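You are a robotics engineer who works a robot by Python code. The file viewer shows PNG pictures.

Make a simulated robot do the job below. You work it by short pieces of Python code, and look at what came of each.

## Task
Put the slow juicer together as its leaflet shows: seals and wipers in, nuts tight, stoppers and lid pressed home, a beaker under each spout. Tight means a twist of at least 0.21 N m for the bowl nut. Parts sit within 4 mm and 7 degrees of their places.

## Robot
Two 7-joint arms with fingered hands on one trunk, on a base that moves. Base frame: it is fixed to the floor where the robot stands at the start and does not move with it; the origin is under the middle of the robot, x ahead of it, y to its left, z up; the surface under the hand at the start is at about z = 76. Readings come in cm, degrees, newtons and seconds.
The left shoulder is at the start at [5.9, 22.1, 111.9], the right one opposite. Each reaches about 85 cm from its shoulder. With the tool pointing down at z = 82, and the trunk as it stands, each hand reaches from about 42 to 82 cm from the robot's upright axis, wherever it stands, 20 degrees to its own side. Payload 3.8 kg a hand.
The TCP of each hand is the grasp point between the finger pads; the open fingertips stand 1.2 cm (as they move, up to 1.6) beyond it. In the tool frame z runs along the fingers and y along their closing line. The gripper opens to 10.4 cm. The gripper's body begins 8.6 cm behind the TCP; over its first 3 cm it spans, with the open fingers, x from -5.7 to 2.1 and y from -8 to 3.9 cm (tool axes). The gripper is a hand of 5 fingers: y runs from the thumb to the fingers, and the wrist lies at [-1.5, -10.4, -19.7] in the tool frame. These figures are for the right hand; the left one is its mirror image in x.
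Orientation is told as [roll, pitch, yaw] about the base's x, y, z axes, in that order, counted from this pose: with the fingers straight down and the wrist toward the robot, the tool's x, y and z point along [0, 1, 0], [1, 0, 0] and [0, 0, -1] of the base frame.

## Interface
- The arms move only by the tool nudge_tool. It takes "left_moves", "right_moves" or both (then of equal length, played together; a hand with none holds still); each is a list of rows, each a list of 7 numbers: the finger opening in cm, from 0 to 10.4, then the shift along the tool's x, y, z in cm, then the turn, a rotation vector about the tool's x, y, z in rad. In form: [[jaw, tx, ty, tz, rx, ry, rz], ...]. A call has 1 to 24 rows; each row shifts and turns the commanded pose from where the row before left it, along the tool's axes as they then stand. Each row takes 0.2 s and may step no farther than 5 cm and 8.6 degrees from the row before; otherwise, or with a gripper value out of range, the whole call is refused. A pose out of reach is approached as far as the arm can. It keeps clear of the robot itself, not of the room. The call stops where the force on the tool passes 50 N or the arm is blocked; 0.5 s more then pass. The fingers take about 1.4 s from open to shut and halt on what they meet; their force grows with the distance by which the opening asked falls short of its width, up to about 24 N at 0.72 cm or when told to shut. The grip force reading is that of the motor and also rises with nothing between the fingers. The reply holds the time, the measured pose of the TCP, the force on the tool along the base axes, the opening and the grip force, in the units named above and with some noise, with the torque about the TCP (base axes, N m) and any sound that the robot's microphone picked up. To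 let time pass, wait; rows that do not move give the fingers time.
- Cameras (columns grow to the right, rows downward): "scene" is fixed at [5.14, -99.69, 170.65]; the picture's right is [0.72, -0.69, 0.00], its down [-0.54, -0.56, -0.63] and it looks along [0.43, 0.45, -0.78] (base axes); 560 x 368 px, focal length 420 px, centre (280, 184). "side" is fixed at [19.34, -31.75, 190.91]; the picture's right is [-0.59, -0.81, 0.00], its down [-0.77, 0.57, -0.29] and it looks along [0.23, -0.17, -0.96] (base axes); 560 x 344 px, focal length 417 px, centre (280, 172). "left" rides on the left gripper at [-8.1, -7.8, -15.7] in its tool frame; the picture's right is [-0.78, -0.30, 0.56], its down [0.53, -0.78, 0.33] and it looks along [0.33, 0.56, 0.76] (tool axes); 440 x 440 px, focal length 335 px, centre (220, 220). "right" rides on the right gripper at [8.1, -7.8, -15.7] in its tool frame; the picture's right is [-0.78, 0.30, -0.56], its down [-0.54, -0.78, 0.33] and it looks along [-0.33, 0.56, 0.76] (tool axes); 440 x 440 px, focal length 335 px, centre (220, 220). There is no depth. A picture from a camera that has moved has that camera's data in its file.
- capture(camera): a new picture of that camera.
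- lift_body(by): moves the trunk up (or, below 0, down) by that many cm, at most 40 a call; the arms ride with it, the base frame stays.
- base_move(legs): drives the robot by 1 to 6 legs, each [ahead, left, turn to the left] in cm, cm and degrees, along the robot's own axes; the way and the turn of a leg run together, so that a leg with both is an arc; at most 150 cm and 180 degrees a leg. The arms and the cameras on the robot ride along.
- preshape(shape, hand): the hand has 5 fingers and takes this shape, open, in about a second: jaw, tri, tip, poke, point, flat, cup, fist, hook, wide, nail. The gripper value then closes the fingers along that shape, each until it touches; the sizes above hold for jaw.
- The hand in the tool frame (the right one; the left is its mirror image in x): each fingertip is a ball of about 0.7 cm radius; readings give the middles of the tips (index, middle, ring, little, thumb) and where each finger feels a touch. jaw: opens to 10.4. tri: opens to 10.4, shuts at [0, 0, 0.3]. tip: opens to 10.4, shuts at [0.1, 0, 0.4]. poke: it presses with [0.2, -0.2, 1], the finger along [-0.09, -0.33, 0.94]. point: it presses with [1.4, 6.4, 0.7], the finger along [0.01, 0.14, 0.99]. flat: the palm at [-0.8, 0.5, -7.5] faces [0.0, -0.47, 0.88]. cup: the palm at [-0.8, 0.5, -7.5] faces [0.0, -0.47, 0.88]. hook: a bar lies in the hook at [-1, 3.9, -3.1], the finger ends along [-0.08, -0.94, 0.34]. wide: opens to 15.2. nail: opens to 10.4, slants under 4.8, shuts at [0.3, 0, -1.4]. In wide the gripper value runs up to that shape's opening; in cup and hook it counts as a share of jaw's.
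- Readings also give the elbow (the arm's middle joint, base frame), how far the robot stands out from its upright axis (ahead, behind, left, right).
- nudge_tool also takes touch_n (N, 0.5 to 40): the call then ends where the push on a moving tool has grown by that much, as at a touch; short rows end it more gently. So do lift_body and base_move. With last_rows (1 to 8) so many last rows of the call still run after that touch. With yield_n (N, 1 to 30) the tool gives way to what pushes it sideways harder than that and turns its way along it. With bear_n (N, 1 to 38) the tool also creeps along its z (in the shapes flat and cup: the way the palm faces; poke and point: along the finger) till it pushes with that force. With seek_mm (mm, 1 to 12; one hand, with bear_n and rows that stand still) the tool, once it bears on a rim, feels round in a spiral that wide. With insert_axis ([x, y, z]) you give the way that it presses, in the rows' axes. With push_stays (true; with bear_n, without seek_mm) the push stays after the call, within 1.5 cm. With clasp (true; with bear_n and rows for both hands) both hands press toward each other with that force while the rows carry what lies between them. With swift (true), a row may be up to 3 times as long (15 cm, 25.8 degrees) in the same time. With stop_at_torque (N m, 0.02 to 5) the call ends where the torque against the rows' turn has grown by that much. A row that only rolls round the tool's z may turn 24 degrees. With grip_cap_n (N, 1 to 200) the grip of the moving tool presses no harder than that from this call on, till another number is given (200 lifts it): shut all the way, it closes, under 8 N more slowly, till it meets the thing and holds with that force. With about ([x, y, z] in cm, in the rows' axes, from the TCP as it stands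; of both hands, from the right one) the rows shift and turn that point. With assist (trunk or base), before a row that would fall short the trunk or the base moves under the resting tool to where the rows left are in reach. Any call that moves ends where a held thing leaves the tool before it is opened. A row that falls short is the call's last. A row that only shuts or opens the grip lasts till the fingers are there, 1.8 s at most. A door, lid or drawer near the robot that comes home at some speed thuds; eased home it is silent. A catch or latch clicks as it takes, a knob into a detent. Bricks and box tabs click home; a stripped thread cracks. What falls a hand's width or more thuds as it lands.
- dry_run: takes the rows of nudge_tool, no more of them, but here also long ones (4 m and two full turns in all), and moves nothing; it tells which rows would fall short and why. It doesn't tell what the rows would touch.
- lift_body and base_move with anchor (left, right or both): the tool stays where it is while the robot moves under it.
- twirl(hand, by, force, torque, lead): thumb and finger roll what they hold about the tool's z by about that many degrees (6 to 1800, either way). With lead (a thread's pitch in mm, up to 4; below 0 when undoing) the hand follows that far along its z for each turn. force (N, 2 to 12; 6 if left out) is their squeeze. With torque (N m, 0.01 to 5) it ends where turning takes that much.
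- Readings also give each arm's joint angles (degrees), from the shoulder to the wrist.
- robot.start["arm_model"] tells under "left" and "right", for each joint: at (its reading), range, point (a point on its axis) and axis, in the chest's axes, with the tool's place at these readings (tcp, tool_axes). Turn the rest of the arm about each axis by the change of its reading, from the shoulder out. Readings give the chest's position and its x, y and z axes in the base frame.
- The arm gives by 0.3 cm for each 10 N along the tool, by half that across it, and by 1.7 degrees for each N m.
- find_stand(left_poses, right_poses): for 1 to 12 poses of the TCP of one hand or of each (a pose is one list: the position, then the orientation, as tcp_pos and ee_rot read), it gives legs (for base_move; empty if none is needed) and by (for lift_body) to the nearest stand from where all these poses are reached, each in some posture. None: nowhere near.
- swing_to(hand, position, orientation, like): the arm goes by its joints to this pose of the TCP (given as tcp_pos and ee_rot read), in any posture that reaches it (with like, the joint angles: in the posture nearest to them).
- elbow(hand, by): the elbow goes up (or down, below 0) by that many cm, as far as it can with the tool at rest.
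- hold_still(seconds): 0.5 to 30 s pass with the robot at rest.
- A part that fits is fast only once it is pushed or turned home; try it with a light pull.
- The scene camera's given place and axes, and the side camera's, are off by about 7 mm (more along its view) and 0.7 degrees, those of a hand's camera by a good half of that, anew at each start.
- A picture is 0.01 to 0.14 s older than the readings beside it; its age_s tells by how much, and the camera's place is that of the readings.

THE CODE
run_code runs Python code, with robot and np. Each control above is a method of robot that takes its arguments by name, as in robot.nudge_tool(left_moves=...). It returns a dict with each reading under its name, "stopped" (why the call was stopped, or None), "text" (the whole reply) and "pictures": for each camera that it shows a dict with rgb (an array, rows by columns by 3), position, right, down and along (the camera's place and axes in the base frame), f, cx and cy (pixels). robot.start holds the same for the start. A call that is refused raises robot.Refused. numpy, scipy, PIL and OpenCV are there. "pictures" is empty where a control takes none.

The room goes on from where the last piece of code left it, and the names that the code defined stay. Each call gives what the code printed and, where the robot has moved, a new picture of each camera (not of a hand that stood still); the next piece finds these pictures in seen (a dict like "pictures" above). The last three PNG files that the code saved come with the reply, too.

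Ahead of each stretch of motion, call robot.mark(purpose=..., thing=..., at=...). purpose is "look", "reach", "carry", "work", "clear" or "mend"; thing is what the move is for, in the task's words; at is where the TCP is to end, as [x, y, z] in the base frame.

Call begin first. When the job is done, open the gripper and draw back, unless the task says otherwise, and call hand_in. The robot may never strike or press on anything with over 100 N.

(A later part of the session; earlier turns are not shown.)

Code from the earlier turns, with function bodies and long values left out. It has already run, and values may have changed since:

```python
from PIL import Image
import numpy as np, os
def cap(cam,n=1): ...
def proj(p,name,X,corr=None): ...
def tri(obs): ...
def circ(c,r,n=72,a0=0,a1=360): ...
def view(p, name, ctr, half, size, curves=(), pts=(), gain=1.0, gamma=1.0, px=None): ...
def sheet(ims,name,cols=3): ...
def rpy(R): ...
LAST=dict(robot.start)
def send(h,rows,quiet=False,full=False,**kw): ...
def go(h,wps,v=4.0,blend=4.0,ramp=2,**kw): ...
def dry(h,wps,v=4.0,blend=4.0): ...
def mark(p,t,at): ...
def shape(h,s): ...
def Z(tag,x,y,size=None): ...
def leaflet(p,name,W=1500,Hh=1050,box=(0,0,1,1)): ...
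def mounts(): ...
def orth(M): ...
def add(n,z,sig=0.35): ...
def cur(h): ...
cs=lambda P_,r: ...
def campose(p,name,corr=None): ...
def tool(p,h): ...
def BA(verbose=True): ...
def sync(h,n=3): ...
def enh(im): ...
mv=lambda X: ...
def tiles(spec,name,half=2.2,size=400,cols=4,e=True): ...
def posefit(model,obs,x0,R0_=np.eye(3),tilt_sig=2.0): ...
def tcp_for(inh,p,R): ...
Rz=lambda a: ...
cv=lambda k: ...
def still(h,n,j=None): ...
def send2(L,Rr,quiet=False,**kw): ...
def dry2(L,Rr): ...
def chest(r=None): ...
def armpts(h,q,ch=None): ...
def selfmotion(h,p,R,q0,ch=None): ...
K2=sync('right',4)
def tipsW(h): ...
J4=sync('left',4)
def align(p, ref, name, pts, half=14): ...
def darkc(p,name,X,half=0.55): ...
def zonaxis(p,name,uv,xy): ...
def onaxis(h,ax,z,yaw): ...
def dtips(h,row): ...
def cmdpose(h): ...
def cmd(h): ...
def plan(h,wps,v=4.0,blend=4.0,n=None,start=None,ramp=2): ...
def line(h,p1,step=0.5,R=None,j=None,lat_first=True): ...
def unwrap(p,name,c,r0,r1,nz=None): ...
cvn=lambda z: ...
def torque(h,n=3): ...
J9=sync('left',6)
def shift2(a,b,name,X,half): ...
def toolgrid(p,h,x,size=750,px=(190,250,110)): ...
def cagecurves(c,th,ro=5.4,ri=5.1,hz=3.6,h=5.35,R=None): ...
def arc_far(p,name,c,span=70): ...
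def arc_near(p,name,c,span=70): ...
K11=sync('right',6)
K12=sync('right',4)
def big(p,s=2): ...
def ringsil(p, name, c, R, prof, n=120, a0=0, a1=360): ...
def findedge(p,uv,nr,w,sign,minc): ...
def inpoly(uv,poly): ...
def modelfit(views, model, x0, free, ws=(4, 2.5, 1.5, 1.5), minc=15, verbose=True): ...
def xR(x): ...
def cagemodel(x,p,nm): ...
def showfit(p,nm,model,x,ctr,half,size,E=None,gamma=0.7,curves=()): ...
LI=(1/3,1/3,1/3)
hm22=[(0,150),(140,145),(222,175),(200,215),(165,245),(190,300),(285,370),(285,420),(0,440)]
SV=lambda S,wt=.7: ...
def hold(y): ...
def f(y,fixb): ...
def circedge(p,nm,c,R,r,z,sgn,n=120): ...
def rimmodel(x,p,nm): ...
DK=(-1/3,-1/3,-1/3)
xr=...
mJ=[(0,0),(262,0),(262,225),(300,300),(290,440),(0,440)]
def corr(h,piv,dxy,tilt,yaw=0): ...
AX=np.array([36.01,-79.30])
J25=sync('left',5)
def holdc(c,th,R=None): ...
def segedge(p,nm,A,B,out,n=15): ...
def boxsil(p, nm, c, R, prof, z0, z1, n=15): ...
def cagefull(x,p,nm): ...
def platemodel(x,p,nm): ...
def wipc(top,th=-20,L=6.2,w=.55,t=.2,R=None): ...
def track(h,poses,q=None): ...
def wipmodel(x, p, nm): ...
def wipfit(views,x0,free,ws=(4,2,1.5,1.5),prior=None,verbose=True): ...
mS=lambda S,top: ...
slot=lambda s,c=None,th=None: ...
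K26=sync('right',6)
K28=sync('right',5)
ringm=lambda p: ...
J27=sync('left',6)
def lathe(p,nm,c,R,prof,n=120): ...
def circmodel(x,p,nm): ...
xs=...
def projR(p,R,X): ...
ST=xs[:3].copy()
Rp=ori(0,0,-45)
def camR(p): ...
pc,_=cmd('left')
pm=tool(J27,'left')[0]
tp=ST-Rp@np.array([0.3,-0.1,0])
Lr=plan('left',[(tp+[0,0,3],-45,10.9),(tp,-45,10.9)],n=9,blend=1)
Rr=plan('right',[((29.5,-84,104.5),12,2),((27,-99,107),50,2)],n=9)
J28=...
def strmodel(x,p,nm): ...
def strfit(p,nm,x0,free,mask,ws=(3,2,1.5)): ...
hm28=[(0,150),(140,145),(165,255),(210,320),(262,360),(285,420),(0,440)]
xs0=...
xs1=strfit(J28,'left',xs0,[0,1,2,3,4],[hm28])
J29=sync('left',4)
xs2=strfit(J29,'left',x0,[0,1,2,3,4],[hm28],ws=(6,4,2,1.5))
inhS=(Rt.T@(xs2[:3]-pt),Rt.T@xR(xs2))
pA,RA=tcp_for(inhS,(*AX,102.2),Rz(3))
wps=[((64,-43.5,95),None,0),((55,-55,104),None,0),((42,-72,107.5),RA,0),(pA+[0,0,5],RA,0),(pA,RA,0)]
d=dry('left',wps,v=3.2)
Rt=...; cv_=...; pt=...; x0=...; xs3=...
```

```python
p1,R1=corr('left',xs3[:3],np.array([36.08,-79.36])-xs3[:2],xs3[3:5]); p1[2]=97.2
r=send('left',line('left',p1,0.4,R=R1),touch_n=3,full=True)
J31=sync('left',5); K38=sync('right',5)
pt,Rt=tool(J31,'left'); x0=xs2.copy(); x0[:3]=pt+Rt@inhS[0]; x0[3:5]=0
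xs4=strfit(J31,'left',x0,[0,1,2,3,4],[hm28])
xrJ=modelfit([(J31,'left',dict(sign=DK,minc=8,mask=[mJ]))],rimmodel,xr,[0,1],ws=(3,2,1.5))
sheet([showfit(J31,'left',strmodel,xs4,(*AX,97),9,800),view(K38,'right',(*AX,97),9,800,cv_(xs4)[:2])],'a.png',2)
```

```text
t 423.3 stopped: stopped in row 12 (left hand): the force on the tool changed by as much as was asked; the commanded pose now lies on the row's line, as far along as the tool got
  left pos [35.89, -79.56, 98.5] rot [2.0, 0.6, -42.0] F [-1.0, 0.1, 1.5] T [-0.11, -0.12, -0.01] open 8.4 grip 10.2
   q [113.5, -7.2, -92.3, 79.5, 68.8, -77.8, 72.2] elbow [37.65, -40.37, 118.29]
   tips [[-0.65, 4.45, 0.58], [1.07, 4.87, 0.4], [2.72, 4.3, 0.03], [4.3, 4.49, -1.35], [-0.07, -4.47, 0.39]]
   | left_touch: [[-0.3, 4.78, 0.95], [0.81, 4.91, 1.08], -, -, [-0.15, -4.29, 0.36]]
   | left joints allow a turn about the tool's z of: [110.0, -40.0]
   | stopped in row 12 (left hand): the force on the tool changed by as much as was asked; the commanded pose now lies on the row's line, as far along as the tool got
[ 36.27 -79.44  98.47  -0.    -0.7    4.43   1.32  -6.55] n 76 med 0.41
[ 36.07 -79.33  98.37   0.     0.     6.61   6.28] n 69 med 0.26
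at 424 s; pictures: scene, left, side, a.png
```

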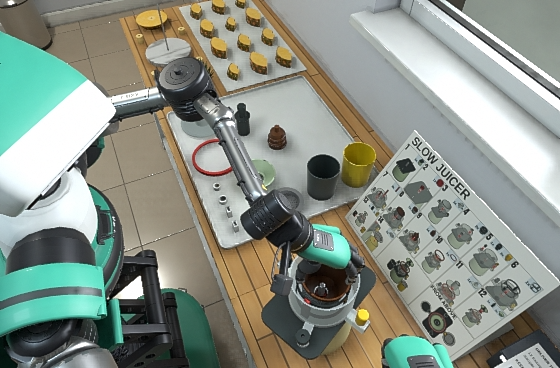

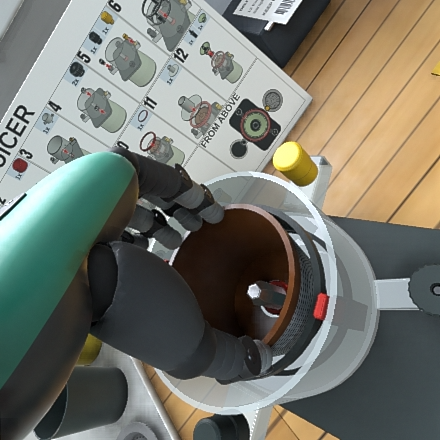

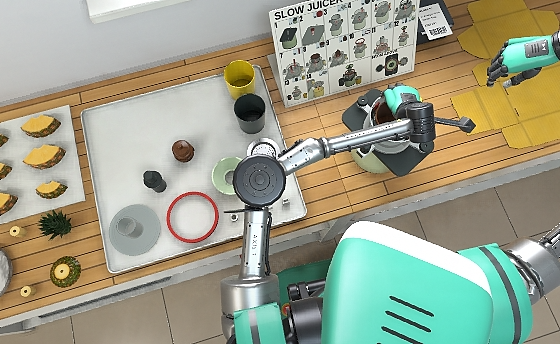

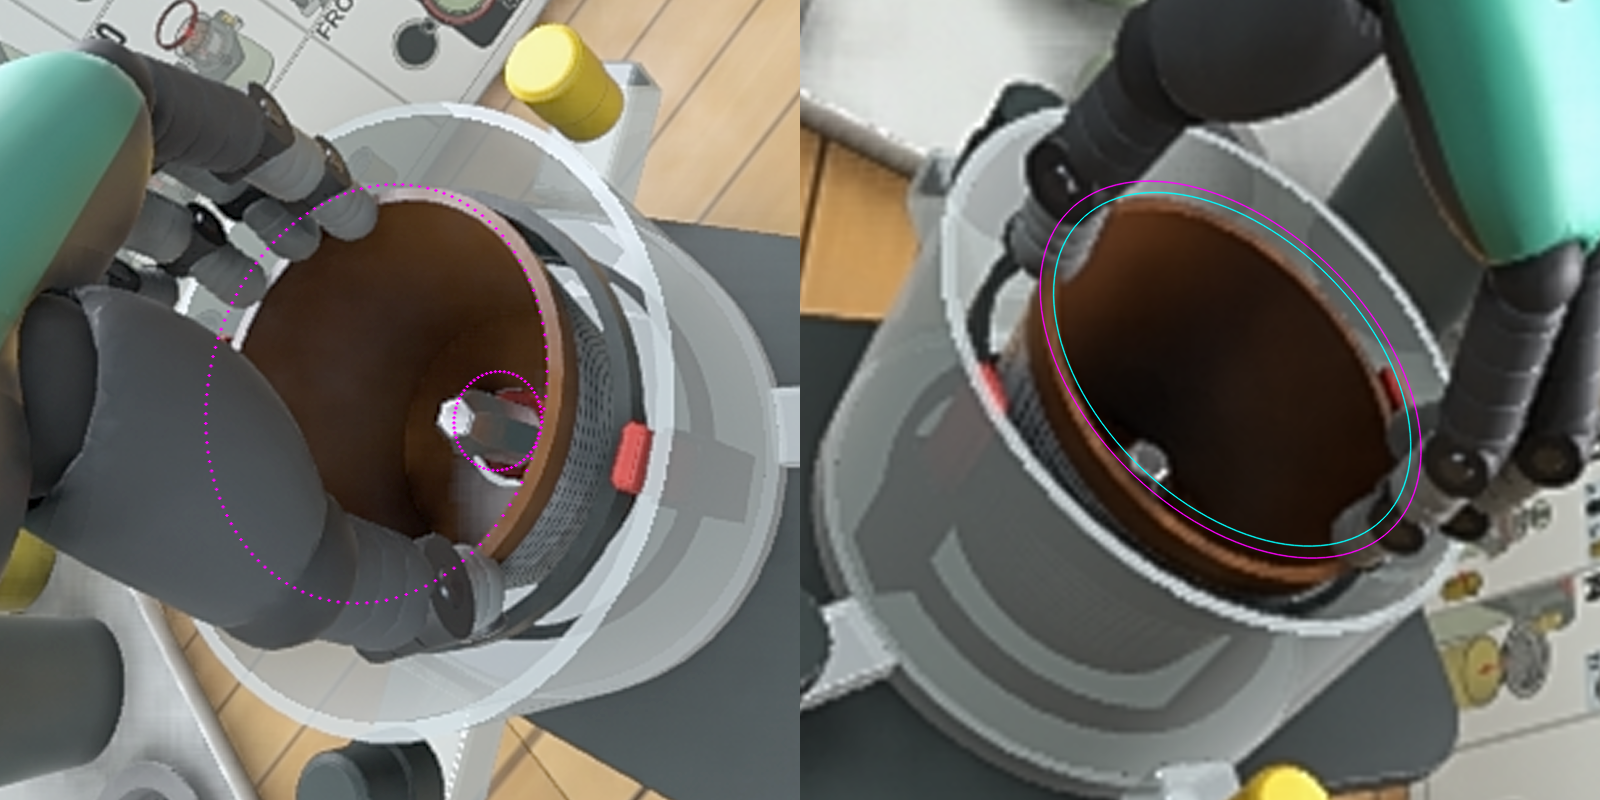

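```python
def in1(x,p,nm): return circedge(p,nm,x[:3],xR(x),x[5],0,1)
hm31=[(0,150),(140,145),(225,195),(225,230),(165,255),(210,320),(275,335),(285,420),(0,440)]
x0=np.array([*AX,97.5,0,0,4.43])
xa_=modelfit([(J31,'left',dict(minc=10,sign=LI,mask=[hm31])),(K38,'right',dict(minc=10,sign=LI))],in1,x0,[0,1,2,3,4],ws=(6,4,2,1.5))
sheet([showfit(J31,'left',in1,xa_,(*AX,97),9,800),showfit(K38,'right',in1,xa_,(*AX,97),9,800)],'a.png',2)
```

```text
[ 36.04 -79.44  97.7    2.28  -2.94   4.43] n 103 med 0.23
at 424 s; pictures: a.png
```

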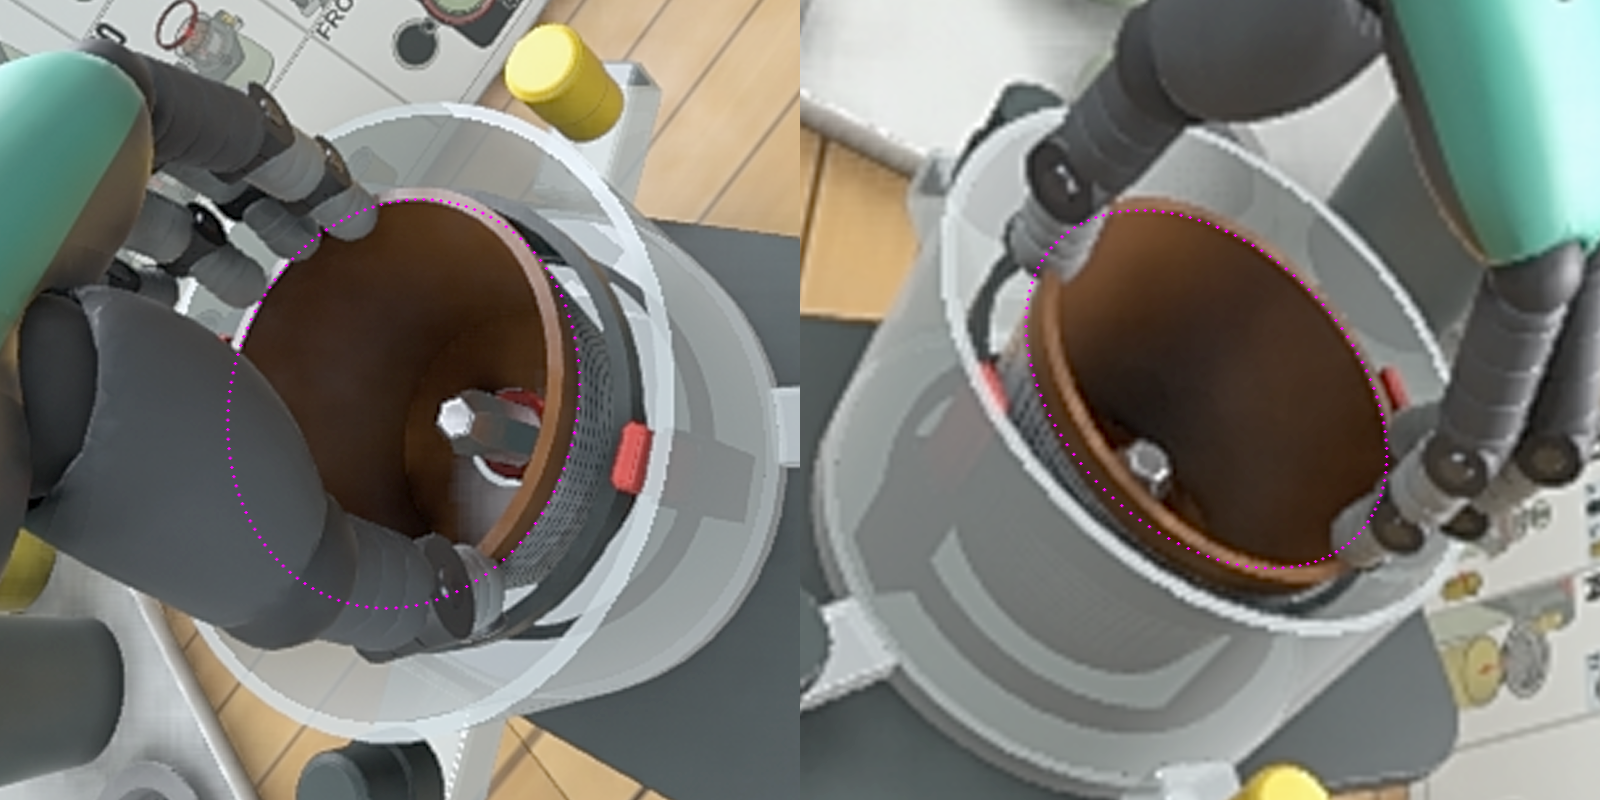

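```python
mark('clear','strainer',(36,-79.5,103))
r=send('left',[[9.0,0,0,-0.4,0,0,0],[9.4,0,0,-1.2,0,0,0],[9.4,0,0,-2.0,0,0,0]],full=True)
J32=sync('left',5); K39=sync('right',5); S35={c:cap(c,4) for c in('scene','side')}
def top2(x,p,nm):
    a=circedge(p,nm,x[:3],xR(x),x[5],0,1); b=circedge(p,nm,x[:3],xR(x),x[6],0,-1); return np.concatenate([a[0],b[0]]),np.concatenate([a[1],b[1]])
x0=np.array([*AX,97.5,0,0,4.43,4.72])
cvs=lathe(0,0,x0[:3],np.eye(3),[(4.72,0),(4.43,0),(1.32,-6.55)])
sheet([view(J32,'left',(*AX,96),8,800,cvs,gamma=.6),view(K39,'right',(*AX,96),8,800,cvs[:2],gamma=.6),view(S35['scene'],'scene',(*AX,96),8,800,cvs,gamma=.7),view(J32,'left',(*AX,96),8,800,gamma=.6)],'a.png',2)
```

```text
t 424.6 stopped: None
  left pos [35.78, -79.66, 101.86] rot [1.9, 1.0, -41.9] F [0.2, 0.0, 0.2] T [0.0, -0.04, 0.02] open 9.12 grip 0.1
   q [115.7, -8.0, -88.9, 77.0, 71.1, -80.6, 69.3] elbow [37.29, -40.74, 119.66]
   tips [[-0.63, 5.31, 0.35], [1.1, 5.42, 0.42], [2.76, 5.41, 0.15], [4.34, 5.27, -1.65], [0.02, -5.37, 0.27]]
   | left joints allow a turn about the tool's z of: [100.0, -30.0]
at 425 s; pictures: scene, left, side, a.png
```

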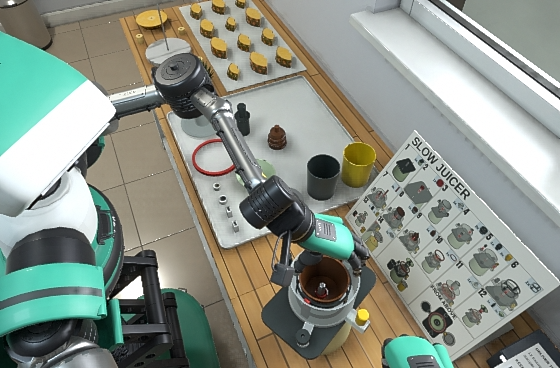

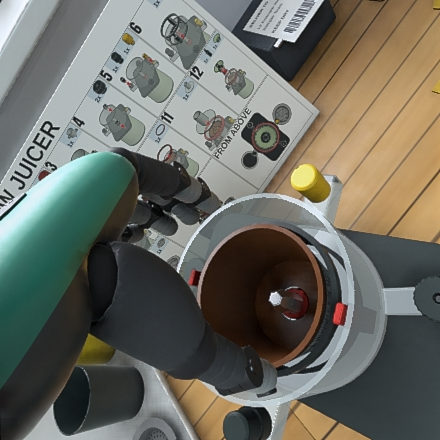

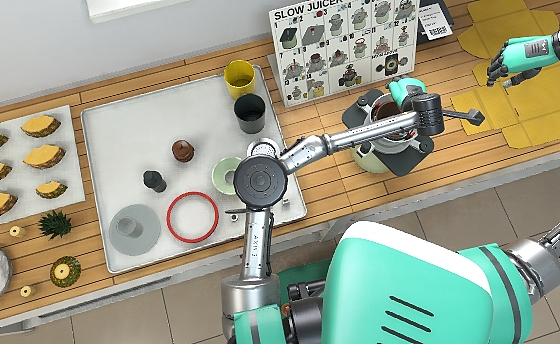

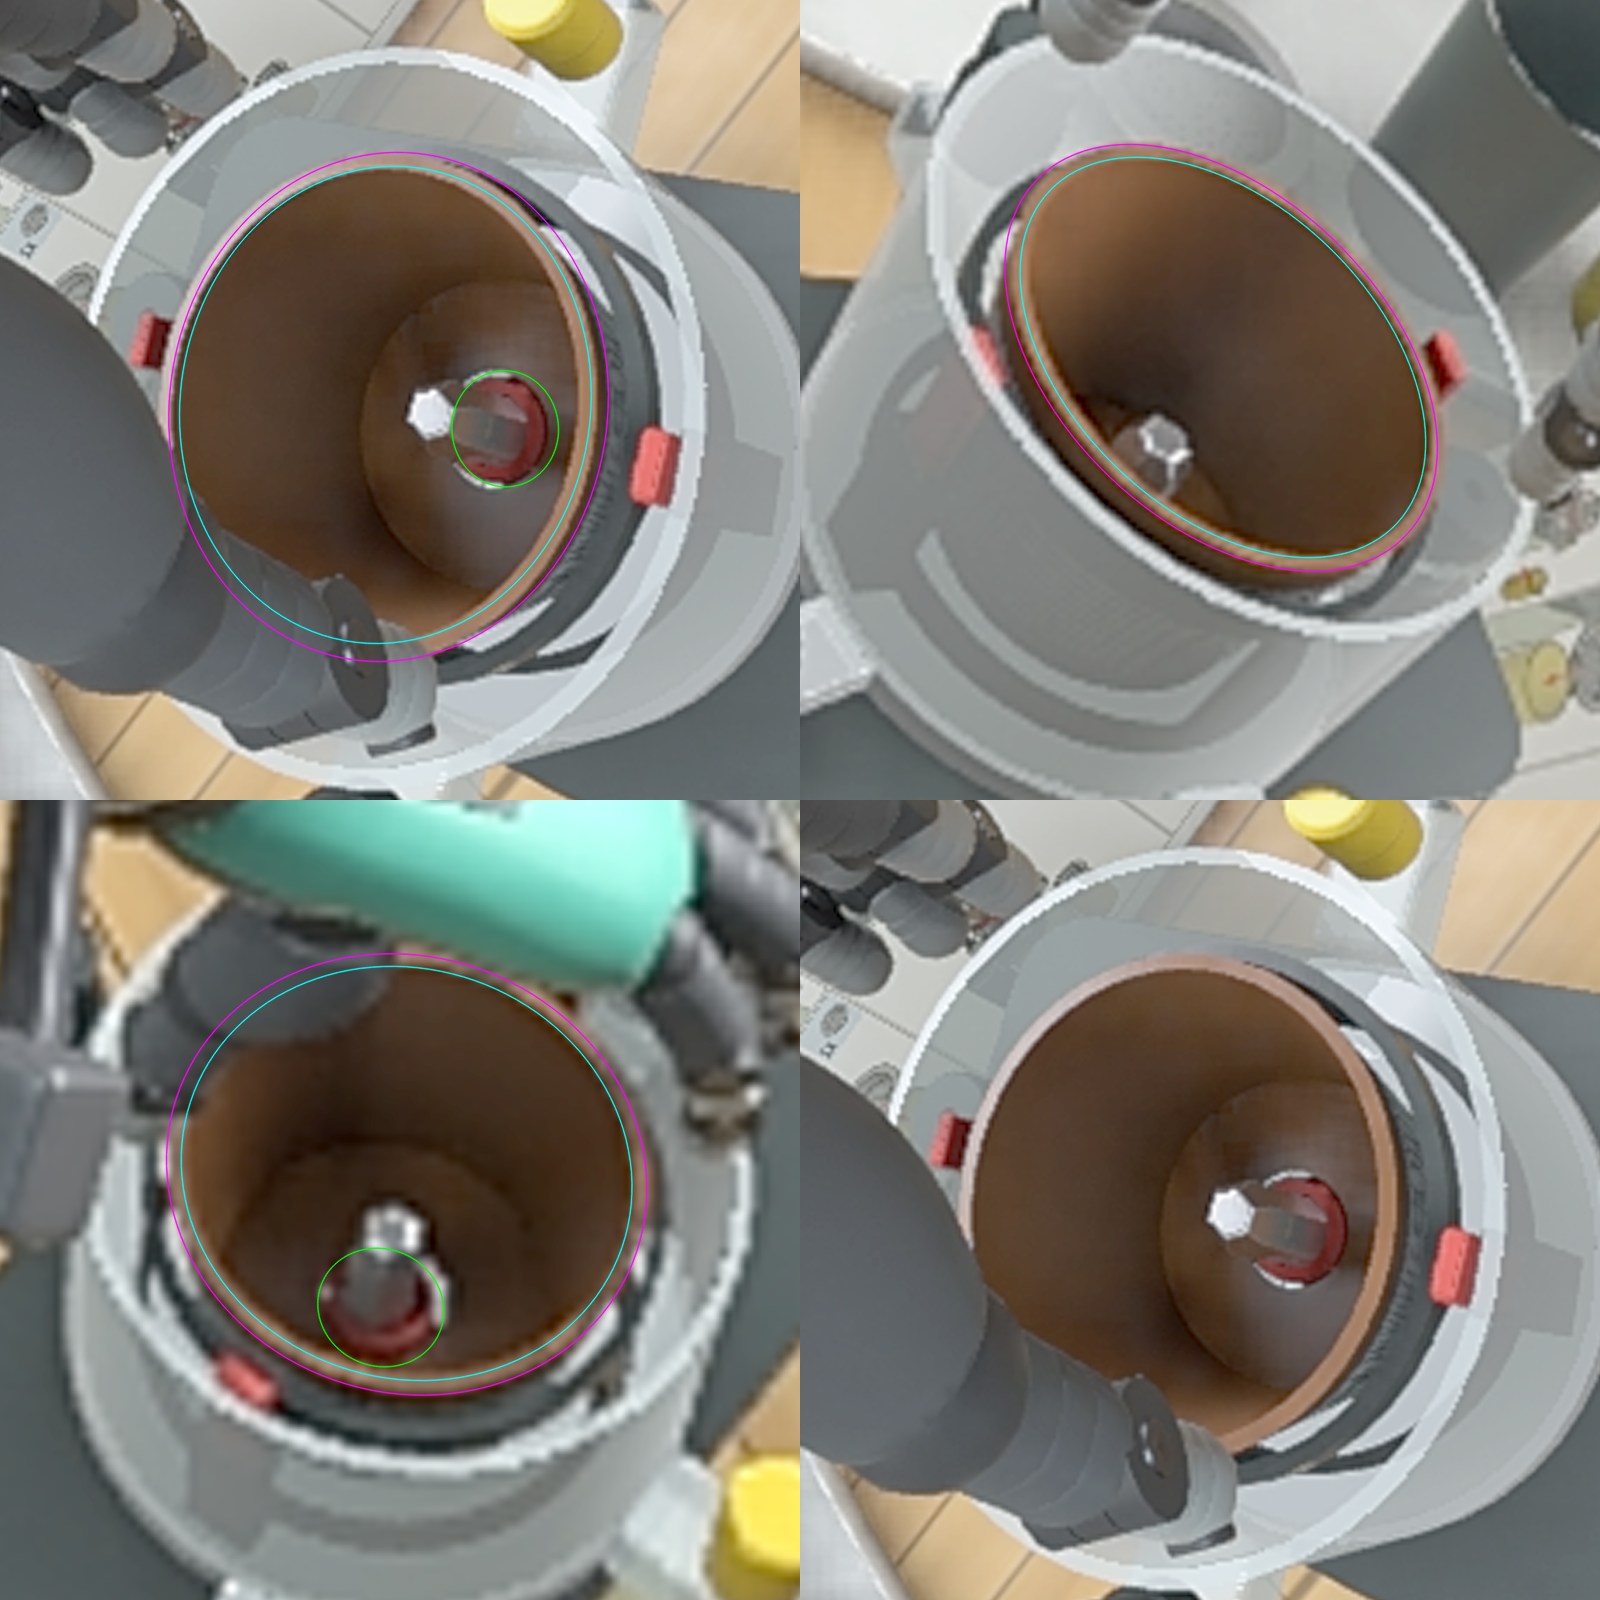

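```python
def inl(x,p,nm): return circedge(p,nm,x[:3],xR(x),x[5],0,1)
x0=np.array([36.15,-79.33,97.5,0,0,4.43])
xs5=modelfit([(J32,'left',dict(minc=8,sign=LI,mask=[hm28])),(K39,'right',dict(minc=8,sign=LI)),(S35['scene'],'scene',dict(minc=8,sign=LI,ws=.6,wt=.7))],inl,x0,[0,1,2,3,4],ws=(2,1.5,1.2))
xrJ=modelfit([(J32,'left',dict(sign=DK,minc=8,mask=[hm28])),(K39,'right',dict(minc=8,sign=DK)),(S35['scene'],'scene',dict(minc=8,sign=DK,ws=.6,wt=.7))],rimmodel,xr,[0,1,2],ws=(3,2,1.5))
AU=np.array([67.47,-32.98,84.0])
cands=[]
for nm_,v in list(globals().items()):
    if isinstance(v,dict) and 'rgb' in v and nm_[0] in 'JK' and nm_[1:].isdigit():
        cam='left' if nm_[0]=='J' else 'right'
        uv=proj(v,cam,AU-[0,0,3.5]); t,R=campose(v,cam); dd=(AU-t)@R[:,2]
        if dd>0 and uv.min()>20 and uv.max()<420: cands.append((round(float(dd),1),nm_,cam))
cands.sort(); print(cands)
ims=[view(globals()[n],c,AU-[0,0,3.5],5.5,480,gamma=.6) for d_,n,c in cands[:10]]+[view(S35[c],c,AU-[0,0,3.5],5.5,480,gamma=.6) for c in('scene','side')]
sheet(ims,'a.png',4)
```

```text
[ 36.23 -79.2   97.44  -0.2   -0.32   4.43] n 296 med 0.15
[ 36.11 -79.3   98.35   0.     0.     6.61   6.28] n 505 med 0.18
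[(21.2, 'J29', 'left'), (23.4, 'J27', 'left'), (23.5, 'J26', 'left'), (30.2, 'K12', 'right'), (31.4, 'J9', 'left'), (34.0, 'J4', 'left'), (34.7, 'K11', 'right'), (34.8, 'K2', 'right'), (34.8, 'K3', 'right'), (41.9, 'K1', 'right'), (57.9, 'J24', 'left'), (58.5, 'J25', 'left'), (58.7, 'J12', 'left'), (59.1, 'J13', 'left'), (59.1, 'J23', 'left'), (59.2, 'J14', 'left'), (60.6, 'J11', 'left')]
at 425 s; pictures: a.png
```

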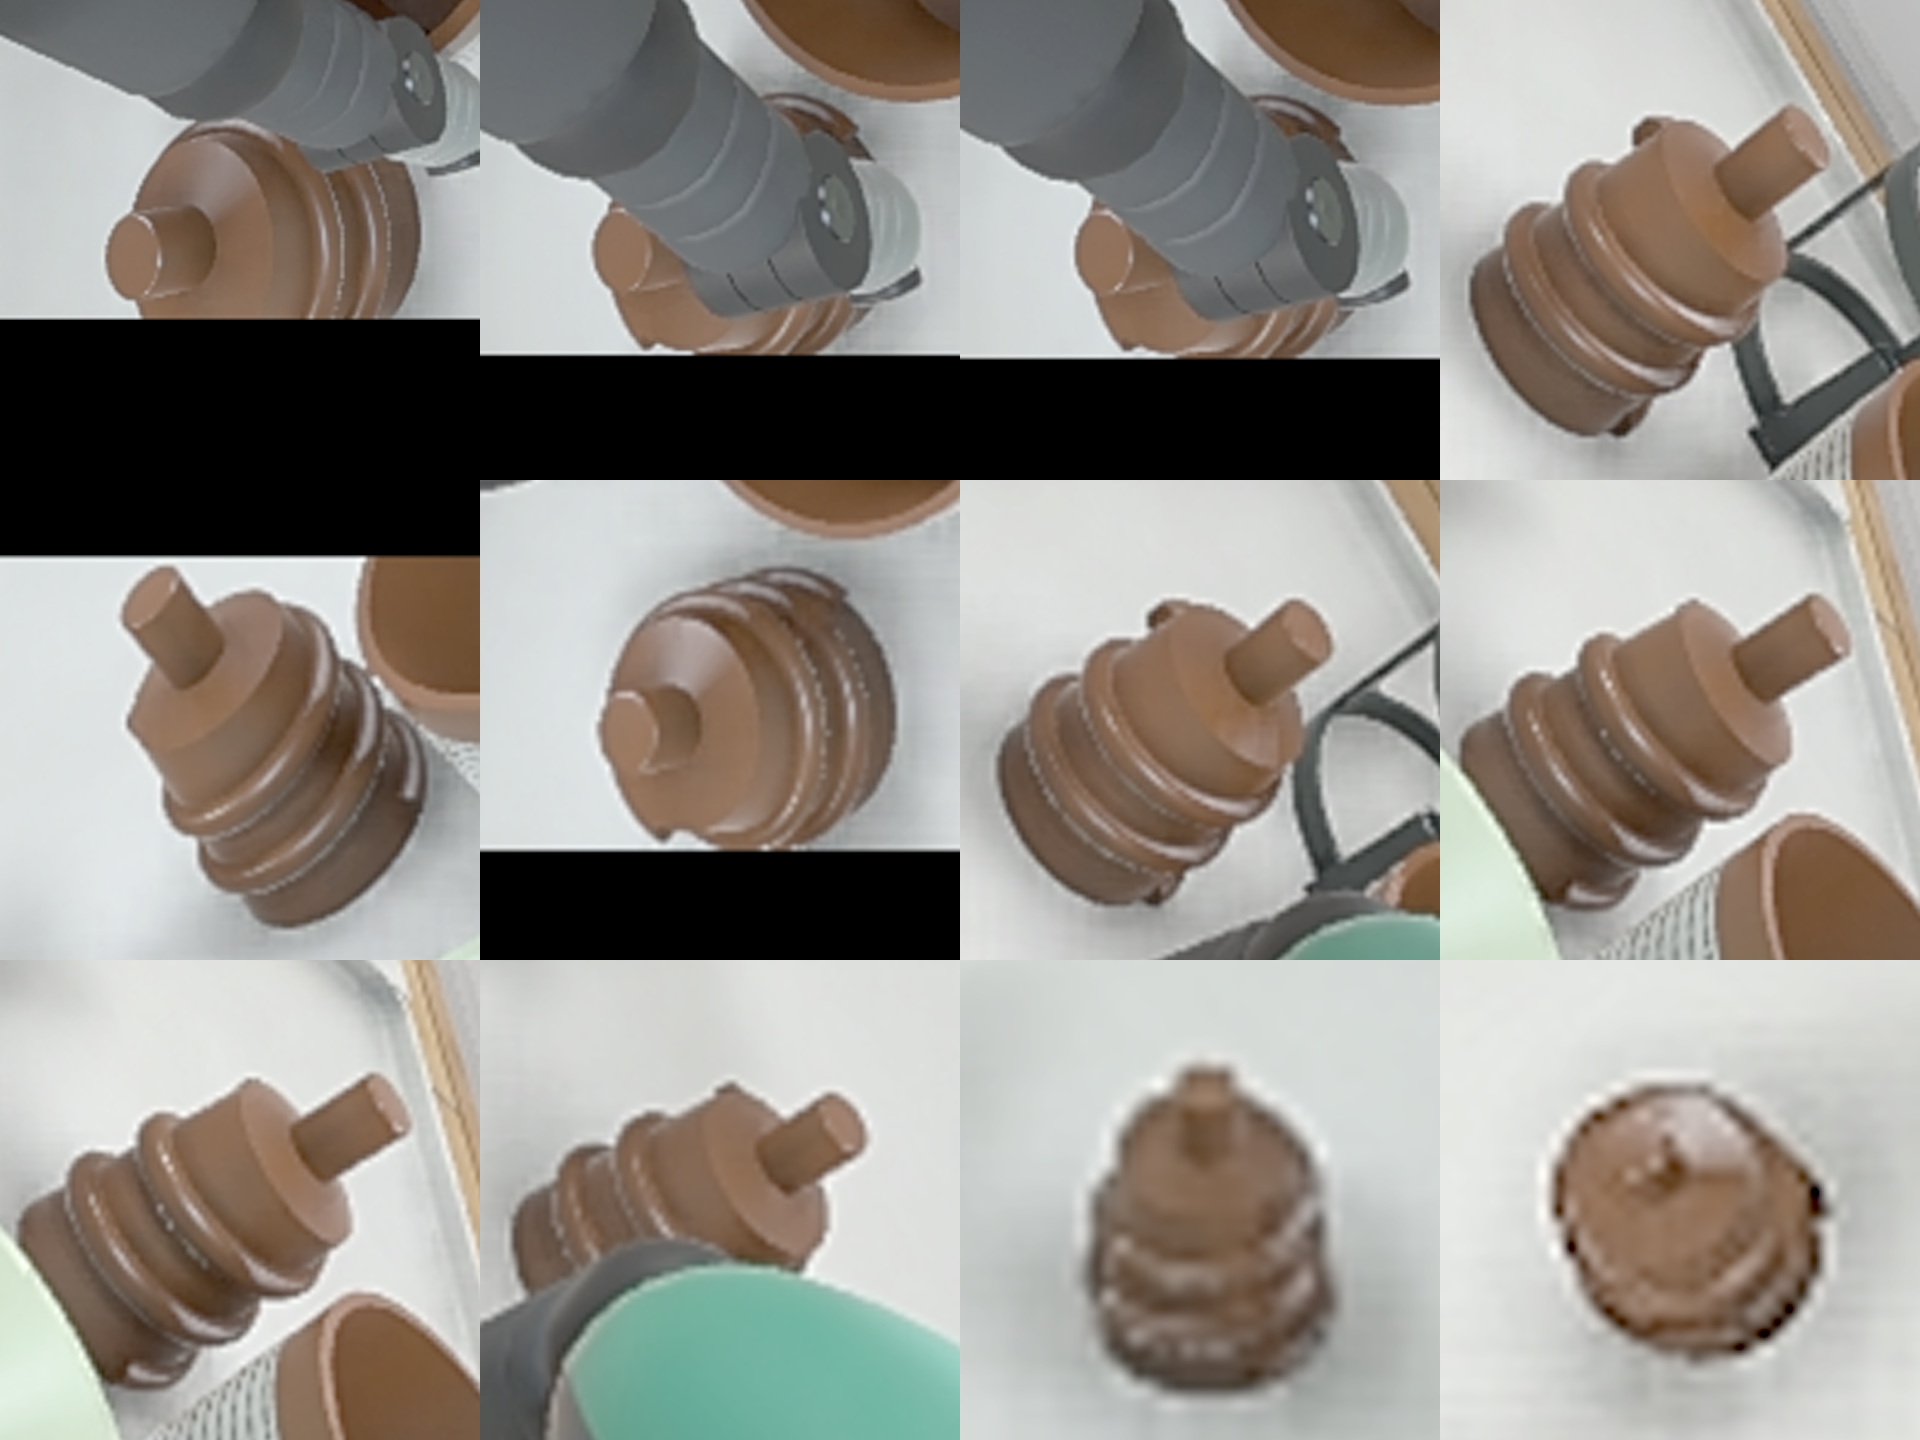

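```python
def pick(p,cam,ctr,half,size,u,v):
    view(p,cam,ctr,half,size); o,s=view.last; return p,cam,o+np.array([u%size,v%size])/s
c_=AU-[0,0,3.5]
ob=[pick(J9,'left',c_,5.5,480,412,800),pick(J4,'left',c_,5.5,480,842,600),pick(K2,'right',c_,5.5,480,1566,885),pick(K11,'right',c_,5.5,480,1152,890)]
X=tri(ob); X=X[0] if isinstance(X,tuple) else X; print('bottom end',X,np.degrees(np.arctan2(*(X-AU)[1::-1])),np.linalg.norm((X-AU)[:2]))
ob=[pick(K12,'right',c_,5.5,480,1640,135),pick(J4,'left',c_,5.5,480,664,833),pick(K11,'right',c_,5.5,480,1155,620),pick(J27,'left',c_,5.5,480,650,342)]
X=tri(ob); X=X[0] if isinstance(X,tuple) else X; print('top end',X,np.degrees(np.arctan2(*(X-AU)[1::-1])),np.linalg.norm((X-AU)[:2]))
hexc=lambda c,r,a:np.array([[c[0]+r*np.cos(t),c[1]+r*np.sin(t),c[2]] for t in np.radians(a+60*np.arange(7))])
sheet([view(p,cam,(*AX,94),1.6,480,[hexc((36.08,-79.33,94.4),.55,5.2)],gamma=.8) for p,cam in((J25,'left'),(J32,'left'),(K28,'right'),(K26,'right'))],'a.png',4)
def augmodel(x,p,nm):
    R=xR(x); U=[];N=[]
    # silhouette of pin, shoulder and foot
    a=circedge(p,nm,x[:3],R,x[5],0,1,40); b=circedge(p,nm,x[:3],R,x[6],x[7],1,80); c=circedge(p,nm,x[:3],R,x[8],x[9],1,80)
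    return np.concatenate([a[0],b[0],c[0]]),np.concatenate([a[1],b[1],c[1]])
xa0=modelfit([(p,c,dict(minc=8)) for p,c in((J29,'left'),(K12,'right'),(J9,'left'),(J4,'left'),(K11,'right'),(K2,'right'))],augmodel,[*AU,0,0,.72,2.05,-2.6,2.6,-7.6],[0,1,2,5,6,7,8,9],ws=(4,2.5,1.5,1.5))
sheet([showfit(p,c,augmodel,xa0,c_,5.5,480,gamma=.6) for p,c in((J29,'left'),(K12,'right'),(J9,'left'),(J4,'left'))],'b.png',4)
```

```text
bottom end [ 66.75 -35.51  77.04] -105.8972960300275 2.62974605486875
top end [ 67.97 -30.58  81.08] 78.17910145467533 2.4506286937206347
[ 67.67 -32.92  83.83   0.     0.     0.77   2.1   -2.03   2.68  -7.41] n 823 med 0.38
at 425 s; pictures: a.png, b.png
```

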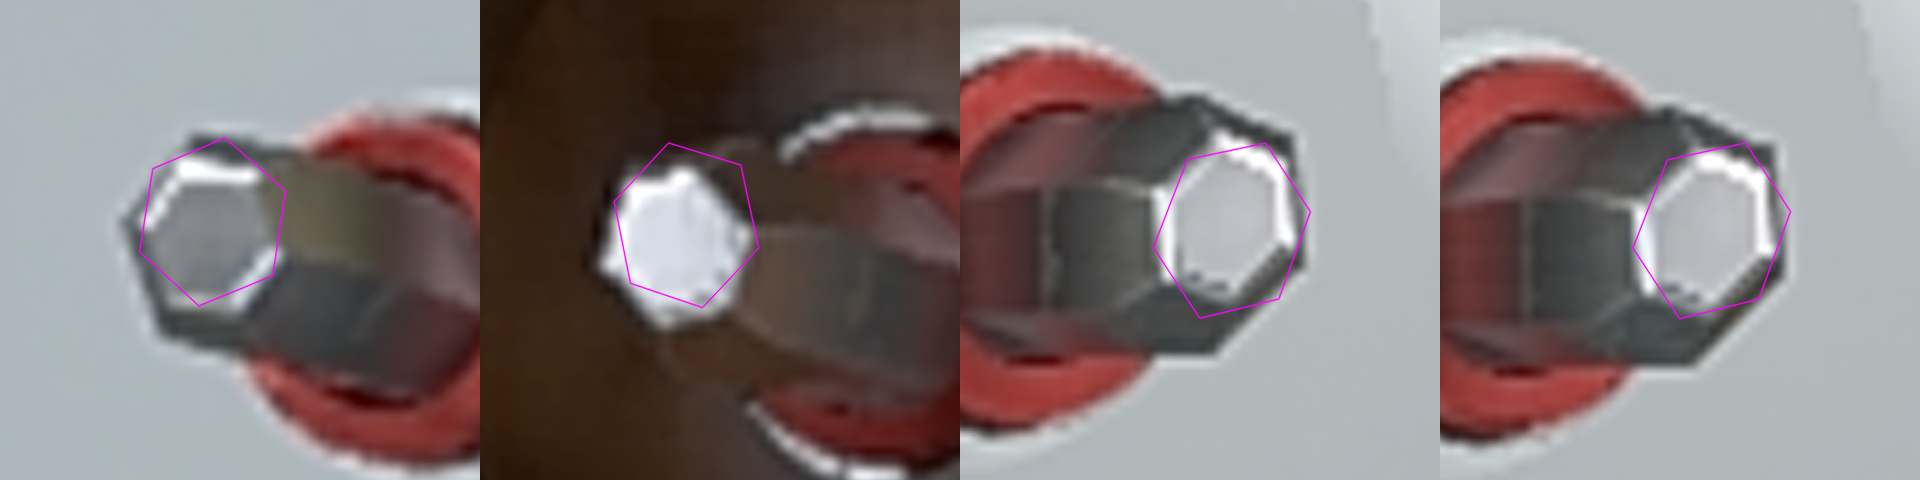

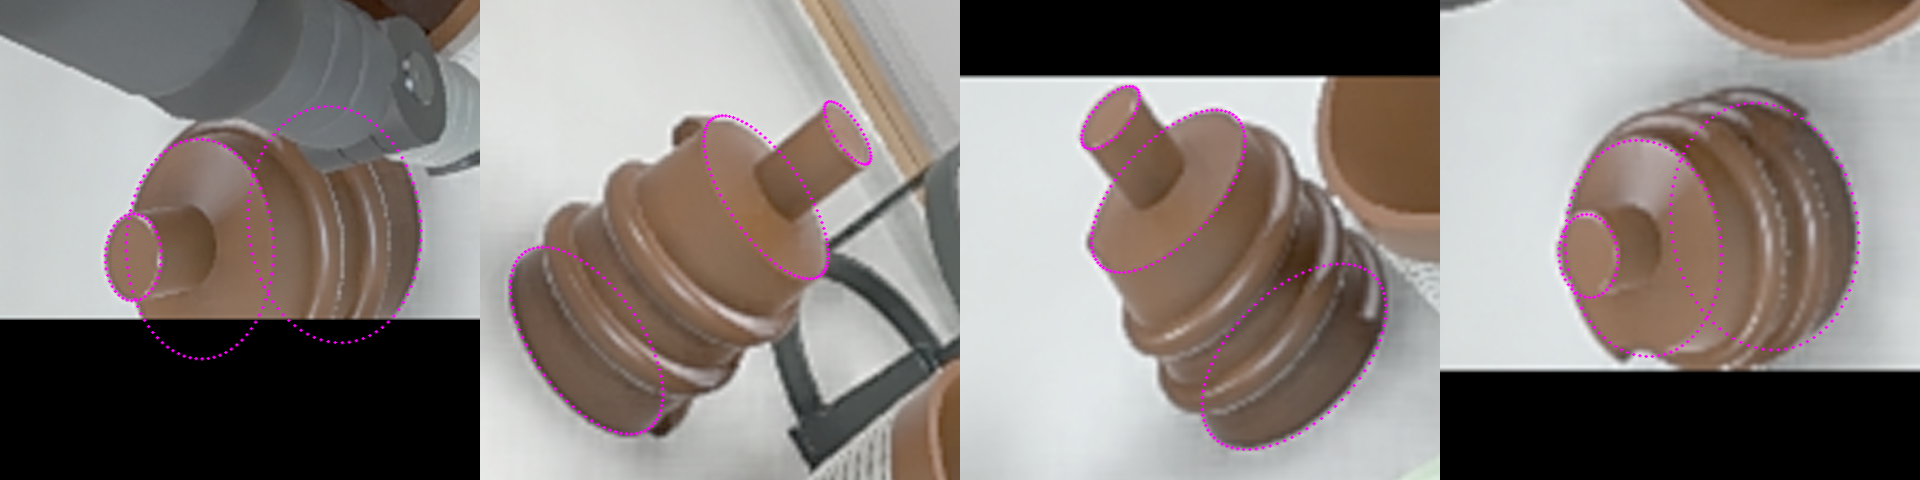

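```python
AU=xa0[:3].copy()
tp=AU-Rp@np.array([0.03,0.12,0]); tp[2]=83.5
mark('reach','auger',tp)
shape('left','tri')
wps=[((42,-70,103),-45,7),((60,-42,95),-45,3.5),(tp+[0,0,5.5],-45,3),(tp+[0,0,2.8],-45,3)]
d=dry('left',wps,v=4)
if 'every row' in d['text']:
    r=go('left',wps,v=4,blend=3,full=True)
    J33=sync('left',5)
    xa1=modelfit([(J33,'left',dict(minc=8))],augmodel,xa0,[0,1],ws=(3,2,1.5))
    Image.fromarray(showfit(J33,'left',augmodel,xa1,AU-[0,0,2],5.5,800,gamma=.6)).save('a.png')
    print(cmd('left')[0]-tool(J33,'left')[0])
```

```text
tri 10.13 [[-0.92, 5.78, 0.34], [0.86, 5.82, 0.37], [2.49, -0.81, -5.0], [3.74, -0.95, -5.69], [0.04, -6.03, 0.15]]
18 rows: every row is in reach
t 429.6 stopped: None
  left pos [67.68, -32.94, 86.29] rot [0.1, 0.1, -45.0] F [0.0, 0.3, 0.1] T [0.0, -0.01, -0.03] open 3.12 grip 0.0
   q [94.6, 72.6, -92.6, 94.2, 86.8, -45.5, 1.6] elbow [36.7, -3.14, 110.39]
   tips [[-0.91, 2.18, 0.35], [0.89, 2.31, 0.37], [2.5, -0.76, -5.48], [3.73, -0.83, -6.11], [0.06, -2.35, 0.31]]
   | left joints allow a turn about the tool's z of: [90.0, -180.0]
[ 67.77 -32.9   83.83   0.     0.     0.77   2.1   -2.03   2.68  -7.41] n 121 med 0.25
[-0.08  0.05 -0.01]
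at 430 s; pictures: scene, left, side, a.png
```

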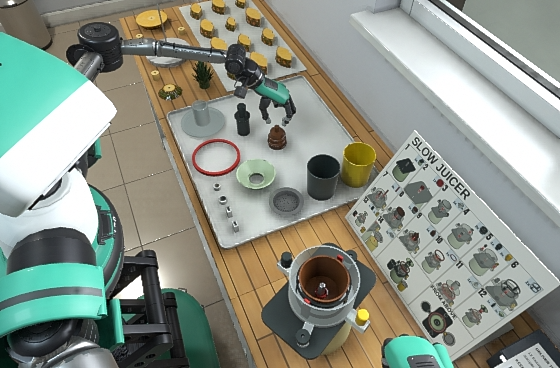

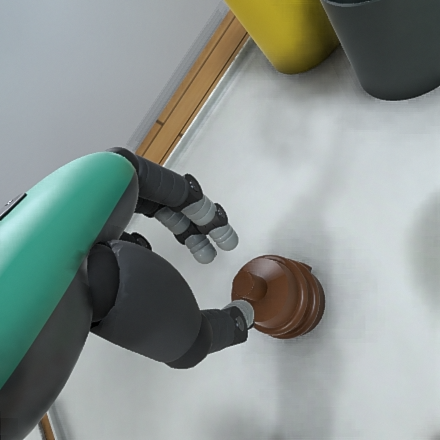

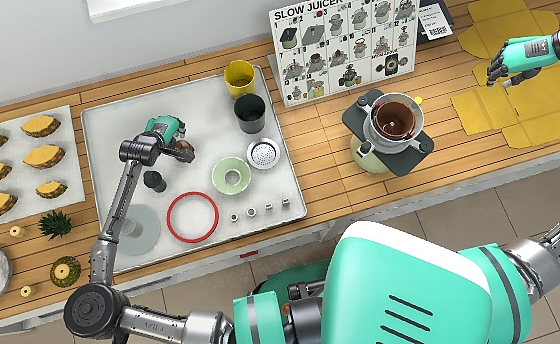

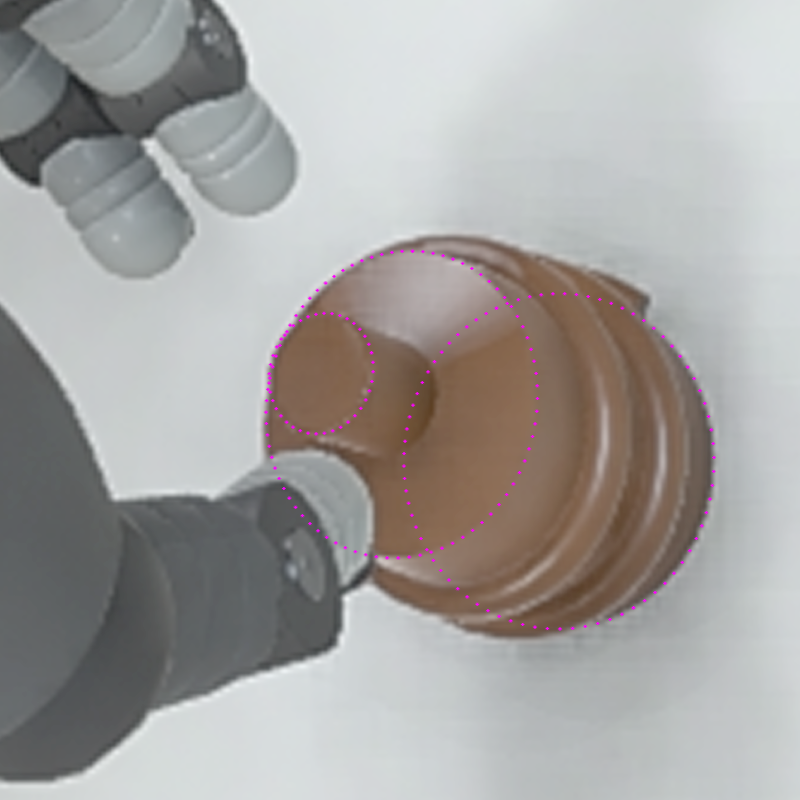

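```python
tp=xa1[:3]-Rp@np.array([0.03,0.08,0])+np.r_[(cmd('left')[0]-tool(J33,'left')[0])[:2],0]; tp[2]=83.45
r=send('left',line('left',tp,0.9,j=2.4),touch_n=4)
J34=sync('left',3)
r=send('left',[[0,0,0,0,0,0,0]],grip_cap_n=12,full=True)
J35=sync('left',3)
mark('carry','auger',(36,-79.3,98.5))
r=send('left',[[0,0,0,-d,0,0,0] for d in(0.3,0.6,1.0,1.2,0.9)],full=True)
J36=sync('left',4); S36={c:cap(c,4) for c in('scene','side')}
x0=xa1.copy(); x0[2]+=tool(J36,'left')[0][2]-tool(J35,'left')[0][2]
sheet([showfit(J34,'left',augmodel,xa1,AU-[0,0,2],5,600,gamma=.6),showfit(J35,'left',augmodel,xa1,AU-[0,0,2],5,600,gamma=.6),showfit(J36,'left',augmodel,x0,x0[:3]-[0,0,2],5,600,gamma=.6)],'a.png',3)
```

```text
t 431.2 stopped: None
  left pos [67.54, -32.67, 83.43] rot [0.1, 0.1, -45.0] F [-0.8, 0.5, 0.2] T [0.03, 0.0, 0.02] open 2.5 grip 0.1
   q [94.0, 71.8, -96.3, 93.1, 86.3, -41.1, 1.6] elbow [36.74, -3.27, 109.79]
   | left joints allow a turn about the tool's z of: [90.0, -180.0]
t 432.8 stopped: None
  left pos [67.53, -32.66, 83.42] rot [0.1, 0.0, -45.0] F [-0.1, 0.3, 0.4] T [-0.01, 0.01, 0.01] open 0.93 grip 8.7
   q [93.9, 71.8, -96.3, 93.1, 86.3, -41.1, 1.6] elbow [36.74, -3.27, 109.79]
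   tips [[-0.91, 0.88, 0.38], [0.8, 1.07, 0.35], [2.43, -0.71, -5.98], [3.61, -0.82, -6.59], [-0.07, -1.29, 0.23]]
   | left_mean force: [-0.08, -0.17, 0.11]
   | left_touch: [[-0.51, 0.55, 0.35], [0.48, 0.69, 0.45], -, -, [-0.03, -0.83, 0.18]]
   | right_mean force: [0.08, -0.09, -0.25]
   | left joints allow a turn about the tool's z of: [90.0, -180.0]
t 434.2 stopped: None
  left pos [67.46, -32.95, 87.52] rot [0.0, 0.1, -45.0] F [0.4, 0.1, -1.1] T [0.05, 0.0, 0.01] open 0.9 grip 11.8
   q [96.8, 73.0, -93.2, 94.8, 87.4, -46.8, 1.7] elbow [36.67, -2.84, 110.94]
   tips [[-0.87, 0.79, 0.41], [0.76, 0.98, 0.43], [2.49, -0.34, -6.55], [3.72, -0.43, -7.0], [-0.14, -1.36, 0.25]]
   | left_touch: [[-0.47, 0.48, 0.4], [0.61, 0.58, 0.4], -, -, [0.0, -0.73, 0.18]]
   | left joints allow a turn about the tool's z of: [100.0, -180.0]
at 434 s; pictures: scene, left, side, a.png
```

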